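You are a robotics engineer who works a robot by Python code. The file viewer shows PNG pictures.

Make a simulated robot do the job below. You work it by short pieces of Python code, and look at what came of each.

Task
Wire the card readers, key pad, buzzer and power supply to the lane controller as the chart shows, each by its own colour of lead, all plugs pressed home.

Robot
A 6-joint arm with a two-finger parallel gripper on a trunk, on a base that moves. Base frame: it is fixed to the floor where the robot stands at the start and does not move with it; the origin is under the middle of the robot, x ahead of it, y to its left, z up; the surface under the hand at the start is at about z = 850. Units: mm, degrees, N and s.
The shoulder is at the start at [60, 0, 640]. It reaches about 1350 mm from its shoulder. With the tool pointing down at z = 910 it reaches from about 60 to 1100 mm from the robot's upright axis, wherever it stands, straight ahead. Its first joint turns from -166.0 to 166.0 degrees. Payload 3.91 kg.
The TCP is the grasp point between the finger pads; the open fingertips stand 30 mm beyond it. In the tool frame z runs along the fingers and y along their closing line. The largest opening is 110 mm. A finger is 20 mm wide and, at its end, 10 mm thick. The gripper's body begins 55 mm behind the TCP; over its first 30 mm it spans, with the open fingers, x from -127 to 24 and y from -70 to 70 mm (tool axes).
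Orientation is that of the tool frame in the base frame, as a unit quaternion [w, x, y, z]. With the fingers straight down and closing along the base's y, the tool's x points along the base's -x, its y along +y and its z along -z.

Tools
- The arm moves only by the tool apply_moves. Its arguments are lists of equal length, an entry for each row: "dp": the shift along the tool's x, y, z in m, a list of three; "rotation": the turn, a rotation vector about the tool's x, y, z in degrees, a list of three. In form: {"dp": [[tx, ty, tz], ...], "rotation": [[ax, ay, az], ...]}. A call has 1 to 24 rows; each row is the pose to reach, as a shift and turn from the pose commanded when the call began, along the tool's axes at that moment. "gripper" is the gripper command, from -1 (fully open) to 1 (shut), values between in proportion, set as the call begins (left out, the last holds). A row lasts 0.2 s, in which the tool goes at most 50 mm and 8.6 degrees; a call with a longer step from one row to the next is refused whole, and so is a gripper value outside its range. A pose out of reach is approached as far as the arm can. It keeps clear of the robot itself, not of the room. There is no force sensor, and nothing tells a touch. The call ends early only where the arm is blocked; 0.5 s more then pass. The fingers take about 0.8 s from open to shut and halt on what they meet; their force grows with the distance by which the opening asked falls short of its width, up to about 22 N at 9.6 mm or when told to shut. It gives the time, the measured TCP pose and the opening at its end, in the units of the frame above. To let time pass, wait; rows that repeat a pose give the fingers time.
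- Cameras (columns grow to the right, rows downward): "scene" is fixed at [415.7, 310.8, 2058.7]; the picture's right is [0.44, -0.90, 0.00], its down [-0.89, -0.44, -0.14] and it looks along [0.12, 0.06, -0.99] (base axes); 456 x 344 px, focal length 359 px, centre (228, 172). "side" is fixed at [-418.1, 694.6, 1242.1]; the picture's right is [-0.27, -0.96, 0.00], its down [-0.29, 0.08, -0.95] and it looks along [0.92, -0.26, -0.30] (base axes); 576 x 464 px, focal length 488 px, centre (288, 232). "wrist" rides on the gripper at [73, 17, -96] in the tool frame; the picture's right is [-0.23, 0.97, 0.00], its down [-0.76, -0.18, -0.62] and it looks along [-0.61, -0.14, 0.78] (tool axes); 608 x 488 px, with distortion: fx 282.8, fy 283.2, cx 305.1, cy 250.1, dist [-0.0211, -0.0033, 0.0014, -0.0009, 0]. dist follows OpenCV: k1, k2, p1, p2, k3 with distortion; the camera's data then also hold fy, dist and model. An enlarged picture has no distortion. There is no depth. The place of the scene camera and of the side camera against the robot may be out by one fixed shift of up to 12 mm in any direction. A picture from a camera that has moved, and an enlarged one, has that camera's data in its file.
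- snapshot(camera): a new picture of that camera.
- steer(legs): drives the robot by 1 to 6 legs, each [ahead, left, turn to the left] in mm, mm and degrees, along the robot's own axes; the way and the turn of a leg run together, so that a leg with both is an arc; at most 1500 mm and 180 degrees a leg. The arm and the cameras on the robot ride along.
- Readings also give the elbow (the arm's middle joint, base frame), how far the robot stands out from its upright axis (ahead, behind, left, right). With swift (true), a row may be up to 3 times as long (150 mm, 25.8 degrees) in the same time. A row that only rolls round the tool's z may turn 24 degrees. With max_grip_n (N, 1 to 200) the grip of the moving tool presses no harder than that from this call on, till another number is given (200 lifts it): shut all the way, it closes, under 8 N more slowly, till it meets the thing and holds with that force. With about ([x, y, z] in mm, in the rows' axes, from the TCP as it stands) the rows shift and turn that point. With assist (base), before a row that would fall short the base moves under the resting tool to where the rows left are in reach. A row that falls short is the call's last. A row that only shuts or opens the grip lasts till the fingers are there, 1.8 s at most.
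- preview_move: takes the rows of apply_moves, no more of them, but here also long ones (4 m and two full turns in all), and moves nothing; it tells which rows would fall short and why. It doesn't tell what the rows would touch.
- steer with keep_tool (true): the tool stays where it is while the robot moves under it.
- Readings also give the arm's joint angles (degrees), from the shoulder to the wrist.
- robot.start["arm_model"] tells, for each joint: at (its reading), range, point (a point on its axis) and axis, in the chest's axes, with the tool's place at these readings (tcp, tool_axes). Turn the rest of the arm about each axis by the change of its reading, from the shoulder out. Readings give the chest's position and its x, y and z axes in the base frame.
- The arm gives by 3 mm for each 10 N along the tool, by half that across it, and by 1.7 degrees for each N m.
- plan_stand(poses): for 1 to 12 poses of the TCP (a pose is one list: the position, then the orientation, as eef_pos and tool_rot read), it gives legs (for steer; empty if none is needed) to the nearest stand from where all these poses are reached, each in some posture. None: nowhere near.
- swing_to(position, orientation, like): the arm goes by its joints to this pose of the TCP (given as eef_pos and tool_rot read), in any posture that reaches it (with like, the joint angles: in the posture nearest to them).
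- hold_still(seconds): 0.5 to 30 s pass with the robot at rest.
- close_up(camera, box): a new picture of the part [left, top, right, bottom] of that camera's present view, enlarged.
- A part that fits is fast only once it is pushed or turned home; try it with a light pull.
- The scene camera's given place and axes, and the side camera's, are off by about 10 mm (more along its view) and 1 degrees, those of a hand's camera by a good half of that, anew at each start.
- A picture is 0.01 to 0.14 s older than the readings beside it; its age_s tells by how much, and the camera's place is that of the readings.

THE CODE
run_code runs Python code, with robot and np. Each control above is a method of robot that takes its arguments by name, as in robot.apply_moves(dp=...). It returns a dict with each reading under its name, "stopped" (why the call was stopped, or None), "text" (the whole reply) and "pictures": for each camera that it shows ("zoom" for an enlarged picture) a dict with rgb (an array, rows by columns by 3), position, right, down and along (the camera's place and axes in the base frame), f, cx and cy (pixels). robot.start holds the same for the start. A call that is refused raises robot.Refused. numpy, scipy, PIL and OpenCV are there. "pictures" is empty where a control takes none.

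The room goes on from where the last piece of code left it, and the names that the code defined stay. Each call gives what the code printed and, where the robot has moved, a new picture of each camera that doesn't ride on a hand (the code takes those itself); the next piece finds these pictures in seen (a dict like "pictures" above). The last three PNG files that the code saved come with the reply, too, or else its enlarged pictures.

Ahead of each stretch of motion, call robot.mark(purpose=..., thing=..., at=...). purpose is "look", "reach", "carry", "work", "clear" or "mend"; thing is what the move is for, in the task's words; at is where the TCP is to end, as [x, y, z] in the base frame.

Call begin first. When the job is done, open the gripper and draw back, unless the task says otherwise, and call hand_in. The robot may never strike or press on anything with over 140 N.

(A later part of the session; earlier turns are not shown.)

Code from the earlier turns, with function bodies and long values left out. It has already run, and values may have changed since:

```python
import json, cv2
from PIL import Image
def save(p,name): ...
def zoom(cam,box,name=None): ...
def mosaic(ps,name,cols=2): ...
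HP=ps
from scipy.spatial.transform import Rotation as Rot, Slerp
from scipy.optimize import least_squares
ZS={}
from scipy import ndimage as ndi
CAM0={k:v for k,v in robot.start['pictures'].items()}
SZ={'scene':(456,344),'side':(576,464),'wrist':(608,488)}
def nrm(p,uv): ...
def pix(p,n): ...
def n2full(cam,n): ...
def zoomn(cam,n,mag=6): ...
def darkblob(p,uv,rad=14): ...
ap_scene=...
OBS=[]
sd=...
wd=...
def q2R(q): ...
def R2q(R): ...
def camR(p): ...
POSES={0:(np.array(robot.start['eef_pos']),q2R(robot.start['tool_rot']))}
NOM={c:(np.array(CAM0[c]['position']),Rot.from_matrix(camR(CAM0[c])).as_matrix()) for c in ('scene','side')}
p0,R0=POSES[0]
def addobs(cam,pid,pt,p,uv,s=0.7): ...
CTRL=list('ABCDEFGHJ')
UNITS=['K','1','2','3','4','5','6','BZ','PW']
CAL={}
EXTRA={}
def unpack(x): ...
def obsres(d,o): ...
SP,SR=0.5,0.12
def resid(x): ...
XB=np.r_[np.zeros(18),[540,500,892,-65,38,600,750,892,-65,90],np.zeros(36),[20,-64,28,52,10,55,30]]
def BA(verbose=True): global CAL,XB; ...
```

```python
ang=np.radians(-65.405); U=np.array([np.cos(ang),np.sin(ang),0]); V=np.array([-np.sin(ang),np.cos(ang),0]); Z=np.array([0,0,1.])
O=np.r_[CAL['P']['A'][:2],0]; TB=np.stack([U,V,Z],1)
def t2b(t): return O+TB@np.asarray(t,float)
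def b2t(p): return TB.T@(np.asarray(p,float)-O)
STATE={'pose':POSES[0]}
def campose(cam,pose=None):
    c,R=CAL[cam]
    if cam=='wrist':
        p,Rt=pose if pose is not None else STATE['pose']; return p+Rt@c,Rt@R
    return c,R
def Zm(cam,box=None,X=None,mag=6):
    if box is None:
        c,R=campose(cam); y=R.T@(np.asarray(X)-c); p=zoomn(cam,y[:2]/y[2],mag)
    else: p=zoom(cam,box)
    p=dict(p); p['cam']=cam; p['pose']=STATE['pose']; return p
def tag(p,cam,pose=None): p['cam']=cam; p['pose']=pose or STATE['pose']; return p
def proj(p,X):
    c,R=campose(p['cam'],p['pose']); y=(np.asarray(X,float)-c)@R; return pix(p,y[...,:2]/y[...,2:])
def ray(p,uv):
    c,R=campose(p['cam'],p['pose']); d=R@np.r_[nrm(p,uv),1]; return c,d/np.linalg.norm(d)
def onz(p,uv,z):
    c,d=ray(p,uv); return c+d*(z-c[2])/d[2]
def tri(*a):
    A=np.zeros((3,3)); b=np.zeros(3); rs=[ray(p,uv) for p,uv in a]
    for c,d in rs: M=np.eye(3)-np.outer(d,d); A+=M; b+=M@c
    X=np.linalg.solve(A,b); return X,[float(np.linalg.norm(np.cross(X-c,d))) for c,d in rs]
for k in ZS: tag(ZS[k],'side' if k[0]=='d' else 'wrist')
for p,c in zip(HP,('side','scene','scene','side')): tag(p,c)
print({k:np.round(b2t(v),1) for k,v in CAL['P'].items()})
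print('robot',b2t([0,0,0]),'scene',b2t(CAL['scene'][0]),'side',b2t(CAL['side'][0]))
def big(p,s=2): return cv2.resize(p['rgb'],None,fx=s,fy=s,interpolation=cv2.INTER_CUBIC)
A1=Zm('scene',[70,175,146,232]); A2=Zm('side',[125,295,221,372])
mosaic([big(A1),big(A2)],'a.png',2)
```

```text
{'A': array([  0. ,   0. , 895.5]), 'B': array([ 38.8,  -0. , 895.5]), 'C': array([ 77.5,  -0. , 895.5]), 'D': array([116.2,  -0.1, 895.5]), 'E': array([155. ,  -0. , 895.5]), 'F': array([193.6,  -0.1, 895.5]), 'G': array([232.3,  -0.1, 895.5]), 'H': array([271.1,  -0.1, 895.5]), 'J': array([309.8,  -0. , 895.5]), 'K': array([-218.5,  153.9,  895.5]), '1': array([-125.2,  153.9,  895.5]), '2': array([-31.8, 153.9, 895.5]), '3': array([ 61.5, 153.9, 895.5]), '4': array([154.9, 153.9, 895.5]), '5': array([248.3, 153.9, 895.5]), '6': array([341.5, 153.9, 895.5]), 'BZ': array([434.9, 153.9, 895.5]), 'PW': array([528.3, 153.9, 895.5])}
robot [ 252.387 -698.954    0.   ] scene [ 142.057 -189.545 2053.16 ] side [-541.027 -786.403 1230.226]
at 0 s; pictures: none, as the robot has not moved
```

View /workdir/runs/start0/a.png

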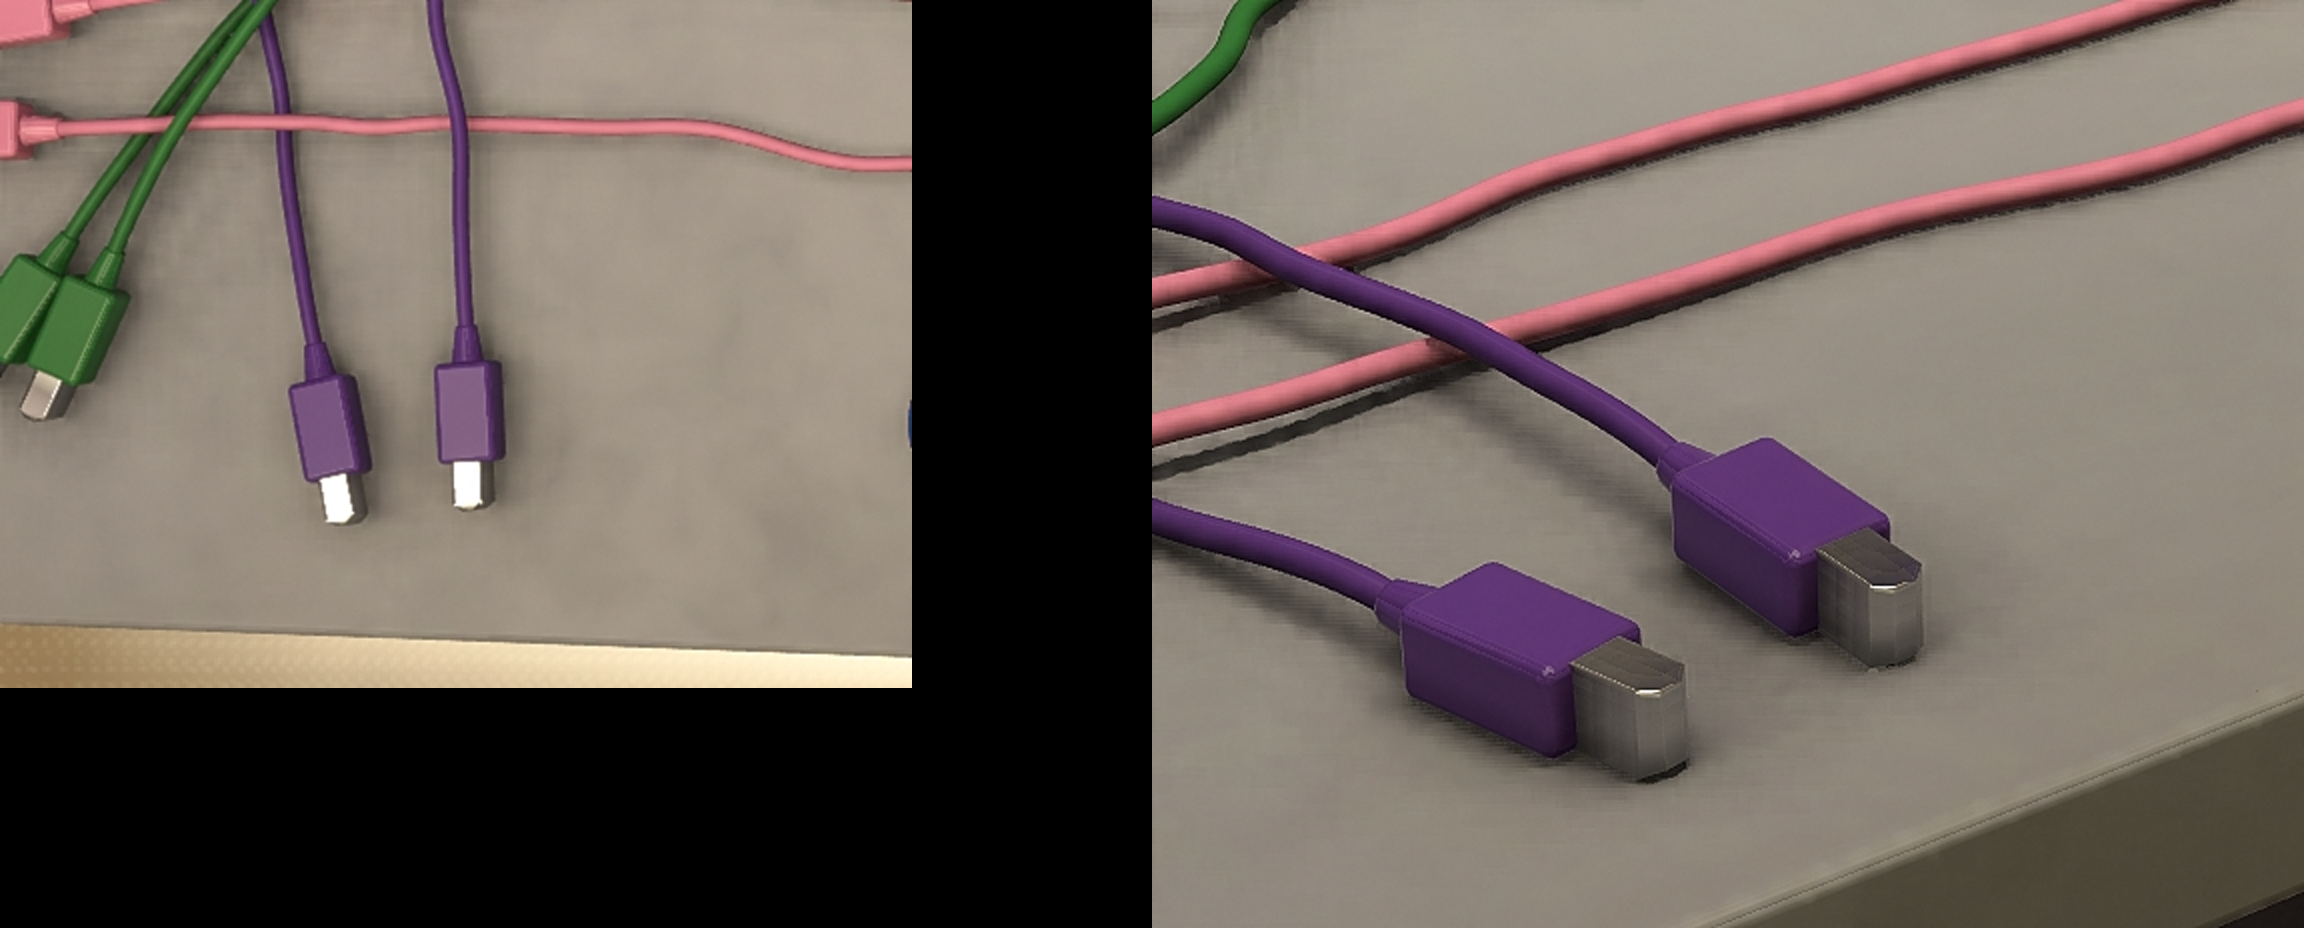

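```python
h2=lambda x,y:((x+.5)/2-.5,(y+.5)/2-.5)
for n,a,b in [('RL',(435,365),(1673,483)),('RR',(495,363),(1767,437)),('FL',(438,461),(1797,556)),('FR',(498,460),(1889,518)),('tipc',(469,503),(1897,584)),('relief',(466,328),(1668,458))]:
    X,e=tri((A1,h2(*a)),(A2,h2(b[0]-1152,b[1]))); print(n,b2t(X),np.round(e,2))
def vert(p,uv,X):
    c,d=ray(p,uv); s=np.dot((X-c)[:2],d[:2])/np.dot(d[:2],d[:2]); return (c+s*d)[2]
X,e=tri((A1,h2(438,461)),(A2,h2(1797-1152,556))); print('bottom',vert(A2,h2(1797-1152,636),X))
X,e=tri((A1,h2(469,505)),(A2,h2(1897-1152,587))); print('tip bottom',vert(A2,h2(1895-1152,663),X))
# controller corner
X=onz(ZS['d3'],(20,819-464),895.5); print(b2t(X),vert(ZS['d3'],(22,900-464),X))
X=onz(ZS['d1'],(147,301),895.5); print(b2t(X),vert(ZS['d1'],(158,421),X))
for z,uv in (('d1',(35,207)),('d1',(248,169)),('d1',(372,252)),('d4',(1066-576,742-464)),('d4',(915-576,699-464))): print(b2t(onz(ZS[z],uv,895.5)))
def boxpts(c,h,R=np.eye(3)): return np.array([c+R@(np.array([i,j,k])*h) for i in(-1,1) for j in(-1,1) for k in(-1,1)])
EDG=[(0,1),(0,2),(0,4),(1,3),(1,5),(2,3),(2,6),(3,7),(4,5),(4,6),(5,7),(6,7)]
def drawbox(im,p,P,col=(0,255,0),s=1):
    q=(proj(p,P)+.5)*s-.5
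    for a,b in EDG: cv2.line(im,tuple(np.round(q[a]*16).astype(int)),tuple(np.round(q[b]*16).astype(int)),col,1,cv2.LINE_AA,4)
def t2w(P,pose=None):
    p,R=pose or STATE['pose']; return p+np.asarray(P,float)@R.T
# copper housing silhouettes
sil={0:[(90,163),(79,180),(57,322),(62,335),(92,346),(225,362),(245,358),(130,163)],1:[(745,65),(727,70),(673,132),(673,155),(700,176),(800,215),(822,217),(845,205),(878,152),(872,133),(757,67)]}
sil[1]=[(x-576,y) for x,y in sil[1]]
from scipy.spatial import ConvexHull
SPH=np.array([[np.cos(a)*np.cos(b),np.sin(a)*np.cos(b),np.sin(b)] for a in np.linspace(0,2*np.pi,16,endpoint=False) for b in np.linspace(-np.pi/2,np.pi/2,9)])
def rbox(c,h,R,r): return (boxpts(np.array(c,float),np.array(h)-r,R)[:,None]+r*SPH[None]).reshape(-1,3)
def sdist(q,pts):
    H=ConvexHull(q); return (np.asarray(pts,float)@H.equations[:,:2].T+H.equations[:,2]).max(1)
def f(x):
    P=t2w(rbox([x[0],x[1],x[2]],x[3:6],Rot.from_euler('y',x[6],degrees=True).as_matrix(),x[7]))
    return np.r_[sdist(proj(HP[0],P),sil[0]),sdist(proj(HP[1],P),sil[1]),(x[7]-7)/1,(x[1])/5,(x[3]-15)/5]
s=least_squares(f,[-100,0,-85,15,35,35,15,7]); print(s.x,s.fun)
x=s.x; COP=rbox(x[:3],x[3:6],Rot.from_euler('y',x[6],degrees=True).as_matrix(),x[7]); print(COP.min(0),COP.max(0))
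ims=[]
for p in HP[:3]:
    im=p['rgb'].copy(); drawbox(im,p,t2w(boxpts(x[:3],x[3:6],Rot.from_euler('y',x[6],degrees=True).as_matrix())))
    c,R=NOM['wrist']; drawbox(im,p,t2w(boxpts(c-R[:,2]*14,np.array([13,13,14]),R)),(255,0,0))
    c,R=CAL['wrist']; drawbox(im,p,t2w(boxpts(c-R[:,2]*14,np.array([13,13,14]),R)),(255,255,0)); ims.append(im)
mosaic(ims,'a.png',3)
```

```text
RL [-248.445 -158.754  863.075] [0.27 0.27]
RR [-233.022 -156.969  863.338] [0.88 0.88]
FL [-245.264 -185.007  863.021] [0.57 0.57]
FR [-230.288 -183.44   862.1  ] [0.66 0.66]
tipc [-236.98  -195.852  860.803] [0.15 0.15]
relief [-242.706 -147.688  859.79 ] [0.7 0.7]
bottom 851.7166220519765
tip bottom 850.0939207785195
[-29.162  24.902 895.5  ] 865.7969186708406
[-256.471  126.404  895.5  ] 854.0500410277559
[-253.973  244.488  895.5  ]
[-180.043  240.158  895.5  ]
[-181.682  125.893  895.5  ]
[337.206 -58.646 895.5  ]
[336.123  22.887 895.5  ]
[-105.905    6.399  -77.135   21.268   34.686   32.808   -6.38    10.602] [ 1.809 -4.57   2.83   1.523 -7.472  3.478  1.846  0.012 -0.389 -5.121  4.838  4.381  3.221 -5.851 -3.54  -2.572  4.577 -0.081  2.465  3.602  1.28   1.254]
[-129.575  -28.287 -110.991] [-82.235  41.085 -43.279]
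at 0 s; pictures: a.png
```

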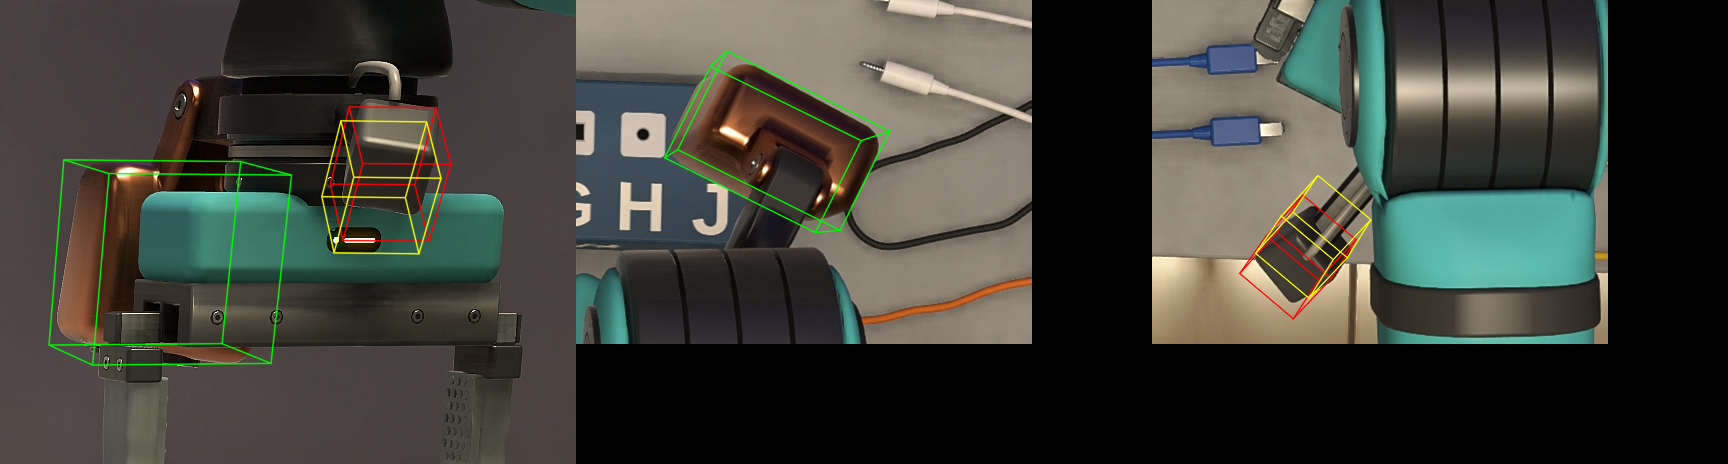

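```python
def f(x):
    P=t2w(rbox(x[:3],x[3:6],Rot.from_rotvec(np.radians(x[6:9])).as_matrix(),x[9]))
    return np.r_[sdist(proj(HP[0],P),sil[0]),sdist(proj(HP[1],P),sil[1]),(x[9]-7)/1,(x[1])/10,(x[3]-15)/5,x[6:9]/30]
best=None
for t in (-20,0,20):
    s=least_squares(f,[-100,0,-85,15,35,35,0,t,0,7]); print(s.cost,s.x)
    if best is None or s.cost<best.cost: best=s
xc=best.x; Rc=Rot.from_rotvec(np.radians(xc[6:9])).as_matrix(); COP=rbox(xc[:3],xc[3:6],Rc,xc[9]); print(COP.min(0),COP.max(0))
sc={0:[(359,99),(436,106),(438,142),(421,212),(345,204),(353,137)],2:[(158,670-464),(117,697-464),(104,721-464),(141,766-464),(187,740-464),(198,715-464)]}
def g(x):
    P=t2w(rbox(x[:3],[x[3],x[3],x[4]],NOM['wrist'][1],1.5))
    return np.r_[sdist(proj(HP[0],P),sc[0]),sdist(proj(HP[2],P),sc[2])]
s=least_squares(g,[80,20,-110,12,10]); xh=s.x; print(xh,s.fun); CAMH=rbox(xh[:3],[xh[3],xh[3],xh[4]],NOM['wrist'][1],1.5)
ims=[]
for p in HP[:3]:
    im=p['rgb'].copy(); drawbox(im,p,t2w(boxpts(xc[:3],xc[3:6],Rc)))
    drawbox(im,p,t2w(boxpts(xh[:3],np.array([xh[3],xh[3],xh[4]]),NOM['wrist'][1])),(255,0,0)); ims.append(im)
mosaic(ims,'a.png',3)
for th in range(24,40,2):
    s_,c_=np.sin(np.radians(th)),np.cos(np.radians(th))
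    up=np.array([s_,0,-c_]); a=np.array([c_,0,s_]); F=np.array([0,0,30])
    print(th,'copper above low finger corner',round(((COP-F)@up).min()+10*s_,1),' spec',round((np.array([-127,0,-55])-F)@up+10*s_,1),' cam above fingertip centre at insertion',round(-((CAMH-F)@a).max(),1))
```

```text
135.20965160327137 [-107.739    7.709  -76.422   19.705   34.352   28.332   -6.529  -20.433   -5.979    3.854]
29.476609105926247 [-105.797    7.193  -76.791   19.409   32.853   31.976   -6.937   -1.897   -0.406    7.752]
31.926041337361557 [-105.953    7.111  -76.559   18.64    33.271   32.014   -7.085    0.088   -0.998    7.977]
[-126.216  -28.463 -111.994] [-85.377  42.849 -41.587]
[  79.773   18.061 -111.968   12.171   11.485] [ 1.987  1.904 -5.319 -1.41   3.381 -7.763 -0.963  5.032  1.817 -0.732  4.849  0.733]
24 copper above low finger corner 21.3  spec 30.1  cam above fingertip centre at insertion -31.3
26 copper above low finger corner 16.7  spec 25.1  cam above fingertip centre at insertion -25.4
28 copper above low finger corner 12.1  spec 20.1  cam above fingertip centre at insertion -19.4
30 copper above low finger corner 7.5  spec 15.1  cam above fingertip centre at insertion -13.4
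32 copper above low finger corner 2.8  spec 10.1  cam above fingertip centre at insertion -7.4
34 copper above low finger corner -1.8  spec 5.0  cam above fingertip centre at insertion -1.3
36 copper above low finger corner -6.6  spec -0.0  cam above fingertip centre at insertion 4.7
38 copper above low finger corner -11.3  spec -5.1  cam above fingertip centre at insertion 10.6
at 0 s; pictures: a.png
```

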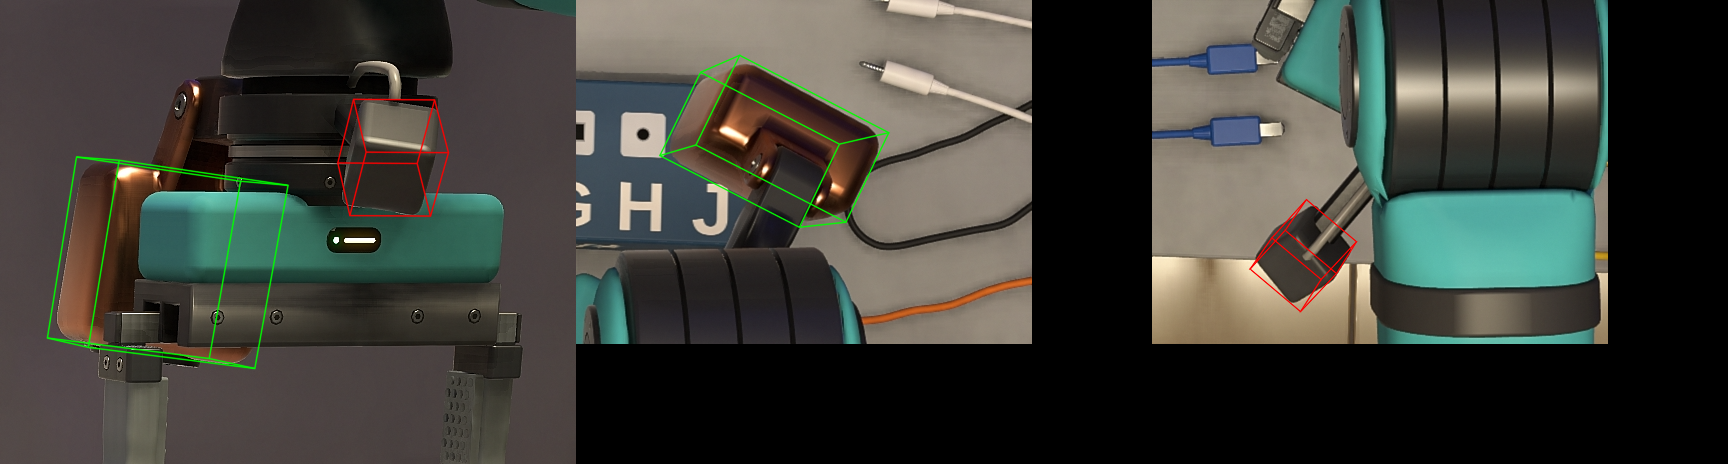

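```python
S0=tag(dict(CAM0['scene']),'scene'); D0=tag(dict(CAM0['side']),'side')
for a,b in (((146,57),(119,211)),((324,63),(298,184)),((353,10),(299,80))): X,e=tri((S0,a),(D0,b)); print('board',b2t(X),e)
for a in ((62,44),(405,58),(44,225),(408,238)): print('table',b2t(onz(S0,a,850)))
ZT=850.0
# ---- arm model
AM=robot.start['arm_model']; CHP=np.array(robot.start['chest position']); CHR=np.array(robot.start['chest axes']).T
JI=[0,1,3,4,5,6]; Q0=np.array(AM['at'])[JI]; QR=np.array(AM['range'])[JI]; AX=np.array(AM['axis'])[JI]; AX/=np.linalg.norm(AX,axis=1)[:,None]; PT=np.array(AM['point'])[JI]
TC0=CHR.T@(p0-CHP); TR0=CHR.T@R0
def fk(q,full=False):
    R=np.eye(3); t=np.zeros(3); pts=[]
    for i in range(6):
        pts.append(CHP+CHR@(R@PT[i]+t))
        Ri=Rot.from_rotvec(AX[i]*np.radians(q[i]-Q0[i])).as_matrix(); t=t+R@(PT[i]-Ri@PT[i]); R=R@Ri
    o=(CHP+CHR@(R@TC0+t),CHR@R@TR0)
    return (o,pts) if full else o
def ik(p,R,q):
    def f(q):
        a,b=fk(q); return np.r_[a-p,200*Rot.from_matrix(b@R.T).as_rotvec()]
    s=least_squares(f,q,method='lm'); return s.x
STATE['q']=Q0.copy(); STATE['cmd']=(p0.copy(),R0.copy()); STATE['gap']=110.
# ---- hand points
def grid(x,y,z,n=(3,3,3)): return np.array([[a,b,c] for a in np.linspace(*x,n[0]) for b in np.linspace(*y,n[1]) for c in np.linspace(*z,n[2])])
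def hand(gap):
    g=gap/2
    return {'finger':np.r_[grid((-10,10),(g,g+10),(0,30)),grid((-10,10),(-g-10,-g),(0,30)),grid((-11,11),(g,g+15),(-55,0)),grid((-11,11),(-g-15,-g),(-55,0))],
      'body':grid((-24,24),(-62,62),(-105,-55),(3,9,3)),'copper':np.r_[COP[::3],boxpts(xc[:3],xc[3:6]*np.array([.85,.4,.85]),Rc)],'cam':CAMH[::9],
      'wrist':np.array([0,0,-205])+72*SPH[::2]}
BOX={'table':([-480,-240,0],[760,370,ZT]),'ctrl':([-29,-59,0],[338,25,895.5]),'board':([-130,285,0],[440,345,1300])}
for j,k in enumerate(UNITS): u_=-218.5+93.35*j; BOX['u'+k]=([u_-38,126,0],[u_+38,243,895.5])
def clear(pose,gap,extra={}):
    out={}
    for n,P in hand(gap).items():
        T=(t2w(P,pose)-O)@TB; best=(1e9,None)
        for k,(lo,hi) in {**BOX,**extra}.items():
            d=np.maximum(np.array(lo)-T,T-np.array(hi)); s=np.where((d>0).any(1),np.linalg.norm(np.maximum(d,0),axis=1),d.max(1)).min()
            if s<best[0]: best=(round(float(s),1),k)
        out[n]=best
    return out
# ---- plug model: frame x=axis to tip, z=up as it lies, origin centre of the body's front face
PD={'L':28.,'W':16.,'H':13.6,'tl':12.,'tw':8.,'th':12.}
def plugR(yaw,pitch=0,roll=0): return TB@Rot.from_euler('ZYX',[yaw,pitch,roll],degrees=True).as_matrix()
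def bodypts(D=PD): 
    if D.get('round'): return np.array([[x,D['W']/2*np.cos(a),D['W']/2*np.sin(a)] for x in(-D['L'],0) for a in np.linspace(0,2*np.pi,24,endpoint=False)])
    return rbox([-D['L']/2,0,0],[D['L']/2,D['W']/2,D['H']/2],np.eye(3),1.5)
def drawplug(im,p,pose,s=1,D=PD,col=(0,255,255)):
    drawbox(im,p,t2w(boxpts(np.array([-D['L']/2,0,0]),np.array([D['L'],D['W'],D['H']])/2),pose),col,s)
    drawbox(im,p,t2w(boxpts(np.array([D['tl']/2,0,0]),np.array([D['tl'],D['tw'],D['th']])/2),pose),(255,0,255),s)
def chroma(rgb):
    a=rgb.astype(float)+8; return a/a.sum(-1,keepdims=True)
def likeness(p,pose,D):
    c=proj(p,t2w([[-D['L']*f,0,0] for f in (.25,.4,.5,.6,.75)],pose)); im=ndi.gaussian_filter(p['rgb'].astype(float),(0.6,0.6,0))
    H,W=im.shape[:2]; col=np.median([im[int(np.clip(y,0,H-1)),int(np.clip(x,0,W-1))] for x,y in c],0)
    if D.get('round'):
        g=im.mean(2); bg=np.median(g); return np.clip((g-bg)/(col.mean()-bg),0,1)
    ch=chroma(im); bg=np.median(ch.reshape(-1,3),0) ; bg=np.array([.355,.335,.31]) if np.abs(bg-1/3).max()>.05 else bg
    d=chroma(col)-bg; return np.clip(((ch-bg)@d)/(d@d)*1.15,0,1)
def contour(p,pose,D,step=3):
    P=bodypts(D); q=proj(p,t2w(P,pose)); v=ConvexHull(q).vertices; out=[]
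    for a,b in zip(v,np.roll(v,-1)):
        L=np.linalg.norm(q[b]-q[a])
        if L<step: continue
        n=np.array([q[b,1]-q[a,1],q[a,0]-q[b,0]])/L
        for t in (np.arange(int(L/step))+.5)/int(L/step): out.append((P[a]+t*(P[b]-P[a]),n))
    return np.array([o[0] for o in out]),np.array([o[1] for o in out])
def fitplug(pics,x0,mk,sig,D=PD,rng=(4,2.5,1.5,1.2),occl=None):
    x=np.array(x0,float); Ls=[likeness(p,mk(x),D) for p in pics]
    for r_ in rng:
        M=[]
        for p,Lk in zip(pics,Ls):
            pose=mk(x); sc=p['f']/((pose[0]-campose(p['cam'],p['pose'])[0])@campose(p['cam'],p['pose'])[1][:,2])
            P,N=contour(p,pose,D,max(2,1.0*sc)); q=proj(p,t2w(P,pose)); ts=np.linspace(-r_*sc,r_*sc,41)
            S=q[:,None]+ts[None,:,None]*N[:,None]; v=ndi.map_coordinates(Lk,[S[...,1],S[...,0]],order=1,mode='nearest')
            ok=(v[:,:5].mean(1)>.55)&(v[:,-5:].mean(1)<.3)
            g=np.maximum(-np.diff(v,axis=1),0)**2; t=(g*(ts[1:]+ts[:-1])/2).sum(1)/(g.sum(1)+1e-9)
            M.append((p,P[ok],N[ok],(q+t[:,None]*N)[ok],sc))
        def f(y): return np.concatenate([((proj(p,t2w(P,mk(y)))-Q)*N).sum(1)/(0.7+0.1*sc) for p,P,N,Q,sc in M if len(P)]+[(y-np.array(x0))/np.array(sig)])
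        s=least_squares(f,x,loss='cauchy'); x=s.x
    return x,[len(m[1]) for m in M],float(np.median(np.abs(s.fun)))
def mkT(x): return t2b([x[0],x[1],x[3]]),plugR(x[2],x[4],x[5])
def crop(p,X,mm=35,out=330,draw=None):
    c,R=campose(p['cam'],p['pose']); sc=p['f']/((X-c)@R[:,2]); s=out/(2*mm*sc); uv=proj(p,X)
    q=dict(p); q['f']=p['f']*s; q['cx']=(p['cx']-uv[0])*s+out/2; q['cy']=(p['cy']-uv[1])*s+out/2
    q['rgb']=cv2.warpAffine(p['rgb'],np.array([[s,0,out/2-uv[0]*s],[0,s,out/2-uv[1]*s]]),(out,out),flags=cv2.INTER_CUBIC); return q
init={'R1':((147.5,143.5),(155.5,147)),'R2':((143.8,152.8),(152.2,155.3)),'G2':((77.8,198.8),(74.8,206.6)),'G1':((72.8,196.8),(68.8,204)),'P1':((96.6,206.3),(98,214.8)),'P2':((109,204.5),(109.2,213)),'K1':((74.3,175.8),(66.3,176.8)),'K2':((71.6,185.8),(63.2,185.9))}
PL={}; ims=[]; ims2=[]
for k,(a,b) in init.items():
    A=b2t(onz(S0,a,858)); B=b2t(onz(S0,b,858)); yaw=np.degrees(np.arctan2(*(B-A)[[1,0]]))
    X=t2b((A+B)/2); ps=[Zm('scene',X=X),Zm('side',X=X)]
    x,n,e=fitplug(ps,[B[0],B[1],yaw,857,0,0],mkT,[3,3,8,1,2,4]); PL[k]=x; print(k,x,n,round(e,2))
    for p,l in zip(ps,(ims,ims2)):
        q=crop(p,X,30,230); drawplug(q['rgb'],q,mkT(x)); l.append(q['rgb'])
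mosaic(ims+ims2,'a.png',8)
```

```text
board [-129.332  320.215  944.838] [3.0341089562942303, 3.034108956294437]
board [446.995 331.701 935.927] [2.723283023672295, 2.723283023672253]
board [ 434.824  324.322 1243.971] [0.45725769280614276, 0.4572576928060687]
table [-454.404  401.675  850.   ]
table [760.301 400.263 850.   ]
table [-452.238 -230.875  850.   ]
table [ 753.063 -229.103  850.   ]
R1 [-98.499  47.54  -22.57  856.708   3.731   0.326] [5, 39] 0.1
R2 [-108.915   16.199  -19.398  857.836    1.34     3.095] [56, 39] 0.13
G2 [-353.773 -165.336 -110.134  858.875   -0.211   -3.49 ] [44, 34] 0.5
G1 [-372.267 -159.411 -119.127  857.8     -4.077   -0.886] [42, 32] 0.33
P1 [-274.26  -190.595  -74.54   857.1      0.016  -10.565] [54, 56] 0.7
P2 [-238.239 -184.916  -82.967  857.818    0.078   -5.769] [62, 52] 0.31
K1 [-389.074  -68.506 -170.283  856.352    5.958   -0.371] [66, 35] 0.22
K2 [-396.173  -99.688 -175.567  857.553    0.517   -0.009] [66, 42] 0.17
at 0 s; pictures: a.png
```

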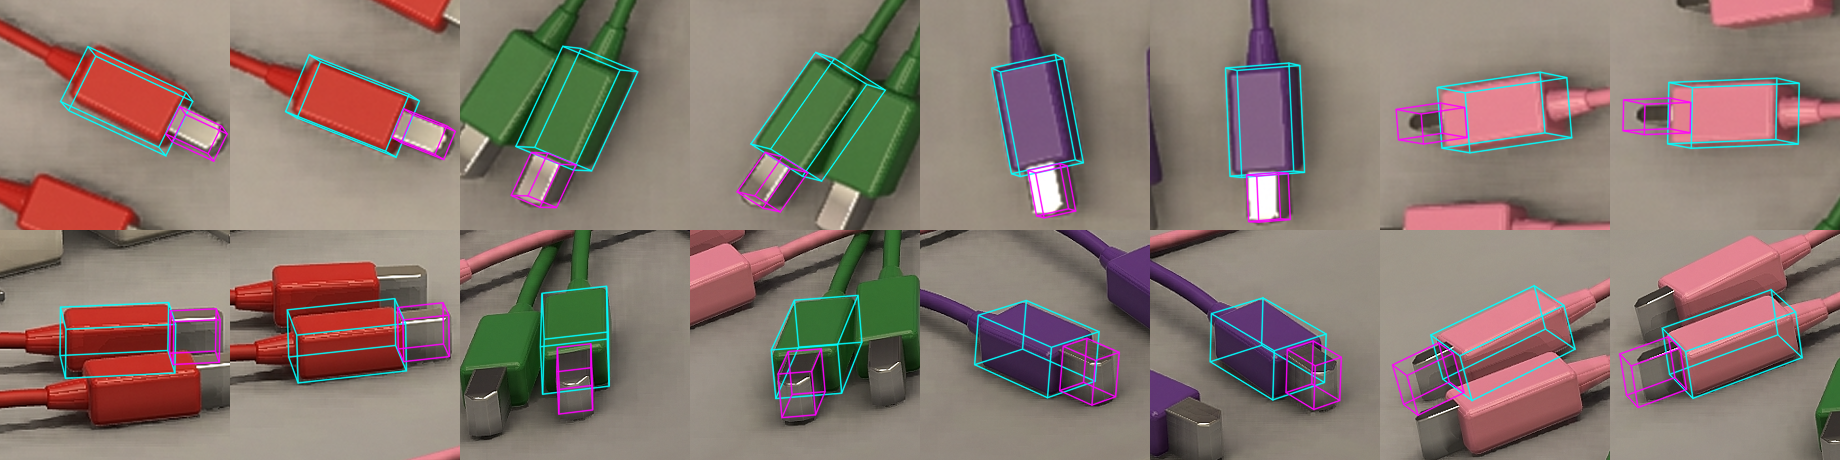

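```python
BOX['board']=([-135,310,0],[450,345,1250]); BOX['table']=([-455,-231,0],[760,402,ZT])
def mul(A,B): return A[0]+A[1]@B[0],A[1]@B[1]
def inv(A): return -A[1].T@A[0],A[1].T
def G(th=30,aF=-20,bF=-0.3):
    s,c=np.sin(np.radians(th)),np.cos(np.radians(th)); R=np.array([[c,0,s],[0,-1,0],[s,0,-c]]).T
    return np.array([aF,0,bF])-30*R[:,2],R      # tool in plug frame
def flat(u,v,yaw,z=None): return t2b([u,v,ZT+7 if z is None else z]),plugR(yaw)
def socket(k,lean=0,h=0):   # plug pose with its body's front face h above the socket; lean = table direction of the hand
    b=TB@np.array([np.cos(np.radians(lean)),np.sin(np.radians(lean)),0]); return CAL['P'][k]+h*Z,np.stack([-Z,np.cross(b,-Z),b],1)
def shift(P,d): return P[0]+TB@np.asarray(d,float),P[1]
for k in PL:
    x=PL[k]; P=mul(flat(*x[:3]),G()); print(k,clear(P,26),np.round(ik(*P,Q0+[0,20,-10,0,0,0])))
for yaw in (-18,-15,-12,-9):
    P=mul(flat(-117+20*np.cos(np.radians(yaw)),55.2+20*np.sin(np.radians(yaw)),yaw),G()); print('R1',yaw,clear(P,26))
for k,l in (('K',180),('1',0),('1',180),('2',0),('3',0),('4',0),('6',0),('BZ',0),('PW',0),('A',180),('B',0),('D',0),('G',0),('J',0)):
    P=mul(socket(k,l),G()); q=ik(*P,Q0+[0,20,-10,0,0,(-60 if l==0 else 100)]); print(k,l,clear(P,16),np.round(q))
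```

```text
R1 {'finger': (1.7, 'table'), 'body': (22.8, 'u1'), 'copper': (-5.2, 'uK'), 'cam': (137.6, 'u1'), 'wrist': (96.5, 'uK')} [-59.  32.  69. -16. 104. -34.]
R2 {'finger': (1.7, 'table'), 'body': (33.1, 'u1'), 'copper': (9.4, 'table'), 'cam': (148.3, 'ctrl'), 'wrist': (106.4, 'uK')} [-61.  29.  73. -17. 103. -34.]
G2 {'finger': (1.7, 'table'), 'body': (68.3, 'table'), 'copper': (9.4, 'table'), 'cam': (158.1, 'table'), 'wrist': (139.9, 'table')} [-68.  26.  78.  27.  90.  61.]
G1 {'finger': (1.7, 'table'), 'body': (68.3, 'table'), 'copper': (9.4, 'table'), 'cam': (158.1, 'table'), 'wrist': (139.9, 'table')} [-69.  26.  79.  29.  86.  68.]
P1 {'finger': (1.7, 'table'), 'body': (68.3, 'table'), 'copper': (9.4, 'table'), 'cam': (158.1, 'table'), 'wrist': (139.9, 'table')} [-70.  25.  80.  15. 101.  29.]
P2 {'finger': (1.7, 'table'), 'body': (68.3, 'table'), 'copper': (9.4, 'table'), 'cam': (158.1, 'table'), 'wrist': (139.9, 'table')} [-66.  22.  85.  17.  98.  34.]
K1 {'finger': (1.7, 'table'), 'body': (68.3, 'table'), 'copper': (9.4, 'table'), 'cam': (158.1, 'table'), 'wrist': (139.9, 'table')} [-66.  22.  85.  29.  60. 110.]
K2 {'finger': (1.7, 'table'), 'body': (68.3, 'table'), 'copper': (9.4, 'table'), 'cam': (158.1, 'table'), 'wrist': (139.9, 'table')} [-69.  19.  89.  28.  56. 117.]
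R1 -18 {'finger': (1.7, 'table'), 'body': (22.8, 'u1'), 'copper': (5.2, 'uK'), 'cam': (138.2, 'u1'), 'wrist': (98.4, 'uK')}
R1 -15 {'finger': (1.7, 'table'), 'body': (22.8, 'u1'), 'copper': (9.4, 'table'), 'cam': (138.5, 'u1'), 'wrist': (100.0, 'uK')}
R1 -12 {'finger': (1.7, 'table'), 'body': (23.0, 'u1'), 'copper': (9.4, 'table'), 'cam': (138.9, 'u1'), 'wrist': (101.9, 'uK')}
R1 -9 {'finger': (1.7, 'table'), 'body': (23.8, 'u1'), 'copper': (9.4, 'table'), 'cam': (139.2, 'u1'), 'wrist': (103.9, 'uK')}
K 180 {'finger': (11.3, 'uK'), 'body': (63.1, 'uK'), 'copper': (134.6, 'uK'), 'cam': (54.3, 'table'), 'wrist': (113.4, 'table')} [-66.  58.  25. -57. 129. 106.]
1 0 {'finger': (11.3, 'u1'), 'body': (41.7, 'u2'), 'copper': (128.2, 'board'), 'cam': (8.8, 'u3'), 'wrist': (67.9, 'u3')} [ -38.   24.   84.   64.   69. -100.]
1 180 {'finger': (11.3, 'u1'), 'body': (41.7, 'uK'), 'copper': (114.1, 'board'), 'cam': (25.1, 'uK'), 'wrist': (86.3, 'uK')} [-62.  45.  48. -52. 119. 114.]
2 0 {'finger': (11.3, 'u2'), 'body': (41.7, 'u3'), 'copper': (128.2, 'board'), 'cam': (8.8, 'u4'), 'wrist': (67.9, 'u4')} [ -32.   23.   86.   63.   74. -103.]
3 0 {'finger': (11.3, 'u3'), 'body': (41.7, 'u4'), 'copper': (128.3, 'board'), 'cam': (8.8, 'u5'), 'wrist': (67.9, 'u5')} [ -25.   22.   87.   62.   80. -107.]
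4 0 {'finger': (11.3, 'u4'), 'body': (41.7, 'u5'), 'copper': (128.2, 'board'), 'cam': (8.8, 'u6'), 'wrist': (67.9, 'u6')} [ -19.   23.   87.   60.   86. -110.]
6 0 {'finger': (11.3, 'u6'), 'body': (41.7, 'uBZ'), 'copper': (128.2, 'board'), 'cam': (8.8, 'uPW'), 'wrist': (67.9, 'uPW')} [  -6.   27.   81.   56.   97. -114.]
BZ 0 {'finger': (11.3, 'uBZ'), 'body': (41.7, 'uPW'), 'copper': (134.0, 'board'), 'cam': (25.0, 'uPW'), 'wrist': (86.3, 'uPW')} [  -0.   30.   75.   54.  103. -116.]
PW 0 {'finger': (11.3, 'uPW'), 'body': (63.0, 'uPW'), 'copper': (134.6, 'uPW'), 'cam': (54.3, 'table'), 'wrist': (113.4, 'table')} [   5.   35.   67.   52.  109. -117.]
A 180 {'finger': (11.3, 'ctrl'), 'body': (70.1, 'ctrl'), 'copper': (134.5, 'ctrl'), 'cam': (54.3, 'table'), 'wrist': (113.4, 'table')} [-61.  23.  86. -47. 109. 127.]
B 0 {'finger': (11.3, 'ctrl'), 'body': (41.7, 'ctrl'), 'copper': (134.5, 'ctrl'), 'cam': (8.8, 'ctrl'), 'wrist': (67.9, 'ctrl')} [ -27.    8.  107.   63.   76. -111.]
D 0 {'finger': (11.3, 'ctrl'), 'body': (41.7, 'ctrl'), 'copper': (134.5, 'ctrl'), 'cam': (8.8, 'ctrl'), 'wrist': (67.9, 'ctrl')} [ -21.    8.  107.   61.   81. -114.]
G 0 {'finger': (11.3, 'ctrl'), 'body': (41.7, 'ctrl'), 'copper': (134.5, 'ctrl'), 'cam': (48.1, 'ctrl'), 'wrist': (97.6, 'ctrl')} [ -11.   10.  105.   57.   89. -118.]
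J 0 {'finger': (11.3, 'ctrl'), 'body': (70.7, 'ctrl'), 'copper': (134.5, 'ctrl'), 'cam': (54.3, 'table'), 'wrist': (113.4, 'table')} [  -4.   12.  102.   55.   94. -121.]
at 0 s; pictures: none, as the robot has not moved
```

```python
for du,dv in ((0,0),(-150,0),(-250,0),(-350,0),(-150,80),(-250,80),(-350,80)):
    out=[]
    for k,l in (('K',180),('1',180),('A',180),('6',0),('BZ',0),('PW',0),('BZ',-90),('PW',-90),('H',0),('J',0)):
        P=shift(mul(socket(k,l),G()),[-du,-dv,0]); q=ik(*P,Q0+[0,20,-10,0,0,(-60 if l==0 else 100 if l==180 else -200)]); out.append((k,l,int(q[1]),int(q[4]),int(q[5])))
    print(du,dv,out)
```

```text
0 0 [('K', 180, 57, 129, 106), ('1', 180, 45, 119, 114), ('A', 180, 22, 109, 126), ('6', 0, 26, 96, -114), ('BZ', 0, 30, 102, -115), ('PW', 0, 34, 108, -116), ('BZ', -90, 5, 13, -74), ('PW', -90, 7, 21, -81), ('H', 0, 10, 91, -119), ('J', 0, 11, 94, -120)]
-150 0 [('K', 180, 40, 114, 115), ('1', 180, 34, 108, 116), ('A', 180, 15, 100, 123), ('6', 0, 32, 106, -116), ('BZ', 0, 38, 112, -116), ('PW', 0, 45, 119, -114), ('BZ', -90, 10, 25, -83), ('PW', -90, 14, 31, -85), ('H', 0, 16, 101, -123), ('J', 0, 17, 103, -124)]
-250 0 [('K', 180, 34, 108, 116), ('1', 180, 29, 102, 115), ('A', 180, 11, 93, 120), ('6', 0, 38, 112, -116), ('BZ', 0, 45, 119, -114), ('PW', 0, 59, 130, -104), ('BZ', -90, 14, 31, -85), ('PW', -90, 20, 37, -84), ('H', 0, 21, 107, -126), ('J', 0, 23, 109, -126)]
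-350 0 [('K', 180, 29, 101, 115), ('1', 180, 26, 96, 114), ('A', 180, 9, 87, 116), ('6', 0, 46, 120, -113), ('BZ', 0, 61, 131, -102), ('PW', 0, 66, 129, -100), ('BZ', -90, 20, 37, -84), ('PW', -90, 26, 43, -83), ('H', 0, 26, 113, -127), ('J', 0, 29, 115, -127)]
-150 80 [('K', 180, 33, 113, 122), ('1', 180, 27, 107, 122), ('A', 180, 8, 101, 127), ('6', 0, 25, 105, -121), ('BZ', 0, 30, 111, -122), ('PW', 0, 37, 117, -122), ('BZ', -90, 3, 27, -88), ('PW', -90, 8, 34, -90), ('H', 0, 9, 102, -127), ('J', 0, 11, 104, -128)]
-250 80 [('K', 180, 27, 107, 121), ('1', 180, 22, 101, 120), ('A', 180, 4, 94, 123), ('6', 0, 31, 111, -122), ('BZ', 0, 37, 117, -122), ('PW', 0, 46, 125, -119), ('BZ', -90, 8, 34, -90), ('PW', -90, 14, 40, -90), ('H', 0, 15, 107, -130), ('J', 0, 17, 110, -131)]
-350 80 [('K', 180, 22, 101, 120), ('1', 180, 18, 95, 118), ('A', 180, 2, 87, 118), ('6', 0, 38, 118, -121), ('BZ', 0, 46, 125, -118), ('PW', 0, 65, 138, -101), ('BZ', -90, 14, 40, -90), ('PW', -90, 21, 45, -89), ('H', 0, 21, 113, -132), ('J', 0, 23, 115, -133)]
at 0 s; pictures: none, as the robot has not moved
```

```python
from scipy.interpolate import PchipInterpolator
FL=np.diag([1.,-1,-1])
def h2p(h):
    h=list(h)+[0]*(6-len(h)); R=TB@Rot.from_euler('ZYX',[h[3],-h[4],h[5]],degrees=True).as_matrix()@FL
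    return t2b(h[:3])-30*R[:,2],R
def p2h(P,near=-80):
    e=Rot.from_matrix(TB.T@P[1]@FL).as_euler('ZYX',degrees=True); y=(e[0]-near+180)%360-180+near
    return np.r_[b2t(P[0]+30*P[1][:,2]),y,-e[1],e[2]]
def upd(r):
    STATE['pose']=(np.array(r['eef_pos']),q2R(r['tool_rot'])); STATE['q']=np.array(r['joint angles'])[JI]; STATE['gap']=r['finger_gap']; STATE['r']=r
    for c,p in (r.get('pictures') or {}).items(): tag(p,c)
def rep(r):
    m=p2h(STATE['pose']); c=p2h(STATE['cmd'])
    print('t',r['t'],'stopped',r['stopped'],'gap',r['finger_gap'],'\n  meas',np.round(m,2),'meas-cmd',np.round(m-c,2),'q',STATE['q'])
def plan(keys,v=40,w=7.5,nmin=2):
    K=np.array([p2h(STATE['cmd'])]+[list(k)+[0]*(6-len(k)) for k in keys],float); vs=np.broadcast_to(v,len(keys))
    Ps=[h2p(k) for k in K]
    c=[max(np.linalg.norm(b[0]-a[0])/vv,np.linalg.norm(kb[:3]-ka[:3])/vv,np.degrees(Rot.from_matrix(a[1].T@b[1]).magnitude())/w,1e-3) for a,b,ka,kb,vv in zip(Ps,Ps[1:],K,K[1:],vs)]
    s=np.r_[0,np.cumsum(c)]; I=PchipInterpolator(s,K) if len(K)>2 else (lambda t:K[0]+np.outer(t/s[-1],K[1]-K[0]))
    td=np.linspace(0,s[-1],400); Hd=I(td); Pd=[h2p(h) for h in Hd]; vd=vs[np.clip(np.searchsorted(s,td[1:])-1,0,len(vs)-1)]
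    ds=np.array([max(np.linalg.norm(b[0]-a[0])/vv,np.degrees(Rot.from_matrix(a[1].T@b[1]).magnitude())/w,1e-6) for a,b,vv in zip(Pd,Pd[1:],vd)])
    S=np.r_[0,np.cumsum(ds)]; N=max(nmin,int(np.ceil(S[-1]+1)))
    wts=np.ones(N); 
    if N>2: wts[0]=.55; wts[-1]=.45
    tt=np.interp(np.cumsum(wts)/wts.sum()*S[-1],S,td); H=I(tt); H[-1]=K[-1]
    return [h2p(h) for h in H]
def check(rows,gap,extra={}):
    q=STATE['q'].copy(); worst={}; qs=[]
    for P in rows:
        q=ik(*P,q); qs.append(q)
        for n,c in clear(P,gap,extra).items():
            if n not in worst or c[0]<worst[n][0]: worst[n]=c
    qs=np.array(qs); ok=(qs>QR[:,0]+1).all() and (qs<QR[:,1]-1).all()
    print('rows',len(rows),'clear',worst,'joints ok',ok,'j5..7',np.round(qs.min(0)[3:]),np.round(qs.max(0)[3:]))
    return ok and min(c[0] for c in worst.values())>0
def send(rows,gap=None,**kw):
    for i in range(0,len(rows),24):
        ch=rows[i:i+24]; p,R=STATE['cmd']
        a=dict(dp=[(R.T@(P[0]-p)/1000).tolist() for P in ch],rotation=[np.degrees(Rot.from_matrix(R.T@P[1]).as_rotvec()).tolist() for P in ch],**kw)
        if gap is not None: a['gripper']=float(np.clip(1-gap/55,-1,1))
        r=robot.apply_moves(**a); STATE['cmd']=ch[-1]; upd(r); rep(r)
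        if r['stopped']: print(r['text']); break
    return r
def mark(purpose,thing,h): robot.mark(purpose=purpose,thing=thing,at=[round(float(a),1) for a in h2p(h)[0]])
def go(keys,gap=None,v=40,w=7.5,m=None,force=False,nmin=2,**kw):
    rows=plan(keys,v,w,nmin); ok=check(rows,gap if gap else STATE['gap'])
    if not ok and not force: print('NOT MOVED'); return
    if m: mark(m[0],m[1],keys[-1])
    return send(rows,gap,**kw)
d=-200*U
robot.mark(purpose='reach',thing='red lead',at=[round(float(a),1) for a in p0+d])
r=robot.steer(legs=[[float(d[0]),float(d[1]),0]]); upd(r); print(r['text'])
STATE['cmd']=STATE['pose']; CHP=np.array(r['chest position']); CHR=np.array(r['chest axes']).T
print(fk(STATE['q'])[0]-STATE['pose'][0])
print(len(plan([[-125,57,915,-17,30]]))); check(plan([[-125,57,915,-17,30]]),23)
```

```text
t: 1.9
eef_pos: [413.9, 410.3, 1127.3]
tool_rot: [-0.001, 0.0, 1.0, 0.0]
finger_gap: 110.1
joint angles: [-27.8, -9.1, 0.0, 93.3, 0.0, 95.8, 27.8]
elbow: [-66.3, 157.7, 1233.9]
robot x, y, heading: [-83.7, 181.5, -0.2]
stands out: [626.0, 305.0, 305.0, 305.0]
chest position: [-22.7, 180.2, 638.6]
chest axes: [[1.0, -0.0001, -0.0021], [0.0001, 1.0, -0.0007], [0.0021, 0.0007, 1.0]]
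[-1.305 -1.284 -1.512]
15
rows 15 clear {'finger': (48.1, 'u1'), 'body': (81.2, 'u1'), 'copper': (24.8, 'uK'), 'cam': (189.9, 'u1'), 'wrist': (155.2, 'uK')} joints ok True j5..7 [-23.  96. -50.] [  1. 102.  25.]
at 2 s; pictures: scene, side
```

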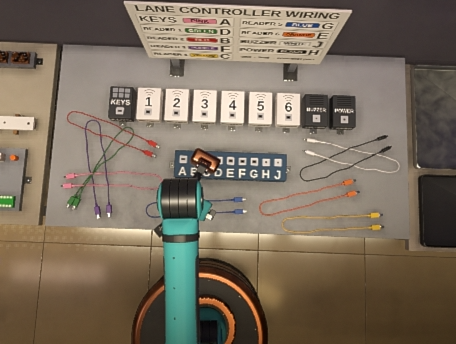

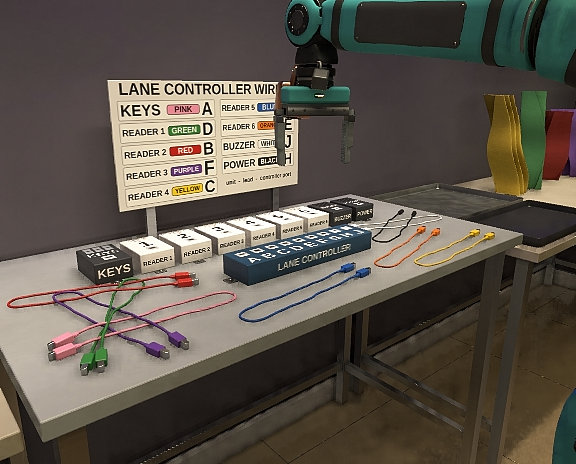

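```python
def rectify(p,X,half=16,res=0.1):
    g=np.arange(-half,half+1e-6,res); uu,vv=np.meshgrid(g,-g)
    q=proj(p,X+uu[...,None]*U+vv[...,None]*V).astype(np.float32)
    return cv2.remap(p['rgb'],q[...,0],q[...,1],cv2.INTER_CUBIC),uu,vv
def findport(p,k,maxoff=5):
    X=CAL['P'][k]; im,uu,vv=rectify(p,X); g=ndi.gaussian_filter(im.astype(float).mean(2),1.0)
    rr=np.maximum(abs(uu),abs(vv)); hi=np.percentile(g[rr<10],70); lo=np.percentile(g[rr<6],2)
    if hi-lo<35: return None
    L,n=ndi.label(g<lo+0.55*(hi-lo)); best=None
    for l in range(1,n+1):
        m=ndi.binary_fill_holes(L==l); cu,cv_=uu[m].mean(),vv[m].mean(); su,sv=uu[m].std()*12**.5,vv[m].std()*12**.5
        if np.hypot(cu,cv_)<maxoff and m.sum()>500 and su<18 and sv<12 and rr[m].max()<15: best=(cu,cv_,su,sv,m.sum()/100)
    return best
PSZ={}
def visible(cam,X,margin=10):
    c,R=campose(cam); y=R.T@(X-c)
    if y[2]<20: return False
    uv=n2full(cam,y[:2]/y[2]); W,H=SZ[cam]
    return margin<uv[0]<W-margin and margin<uv[1]<H-margin and (cam!='wrist' or uv[1]<335-uv[0]*0.125)
FILLED=set()
def wristports(ports=None,add=True,pid=None):
    if pid is None: pid=max(POSES)+1
    out=[];ims=[]
    for k in ports or CTRL+UNITS:
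        if k in FILLED or not visible('wrist',CAL['P'][k]): continue
        p=Zm('wrist',X=CAL['P'][k]); b=findport(p,k)
        if b is None: continue
        exp={'A':(13.8,5.5),'K':(13.8,5.5),'H':(5.8,5.8),'PW':(5.8,5.8),'J':(3.9,3.9),'BZ':(3.9,3.9)}.get(k,(13.8,8.8))
        good=abs(b[2]-exp[0])<1.2 and abs(b[3]-exp[1])<1.2
        out.append((k,np.round(b,2).tolist(),good))
        if good and add:
            POSES[pid]=STATE['pose']; addobs('wrist',pid,k,p,proj(p,CAL['P'][k]+b[0]*U+b[1]*V),0.6)
    for o in out: print(o)
    return pid
pid=wristports()
W=tag(robot.snapshot(camera='wrist')['pictures']['wrist'],'wrist')
B1=Zm('side',X=t2w([0,0,-25])); im=big(B1)
for k,t in CAL['T'].items():
    q=(proj(B1,t2w(t))+.5)*2-.5; print(k,np.round(q,1)); cv2.circle(im,tuple(np.round(q).astype(int)),2,(255,0,0),-1)
mosaic([im,W['rgb']],'a.png',1)
```

```text
('A', [-1.1, 2.08, 13.29, 5.75, 76.44], np.True_)
('B', [-0.93, 2.11, 13.02, 9.07, 118.29], np.True_)
('C', [-0.8, 2.08, 13.08, 9.04, 118.44], np.True_)
('D', [-0.66, 2.08, 12.99, 9.05, 117.66], np.True_)
('E', [-0.55, 1.95, 12.98, 9.0, 116.95], np.True_)
('F', [-0.42, 1.9, 13.02, 9.08, 118.49], np.True_)
('G', [-0.3, 2.04, 13.06, 9.01, 117.83], np.True_)
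('H', [-0.24, 1.96, 5.76, 5.66, 34.11], np.True_)
('J', [-0.21, 1.93, 4.03, 3.88, 16.34], np.True_)
s+2 [324.4 203.8]
s+1 [466.9 203. ]
s-1 [805.7 200.9]
s-2 [942. 200.]
f++ [227.5 866. ]
f+- [944.9 840. ]
f-- [898.  821.4]
f-+ [193.7 846.3]
at 2 s; pictures: a.png
```

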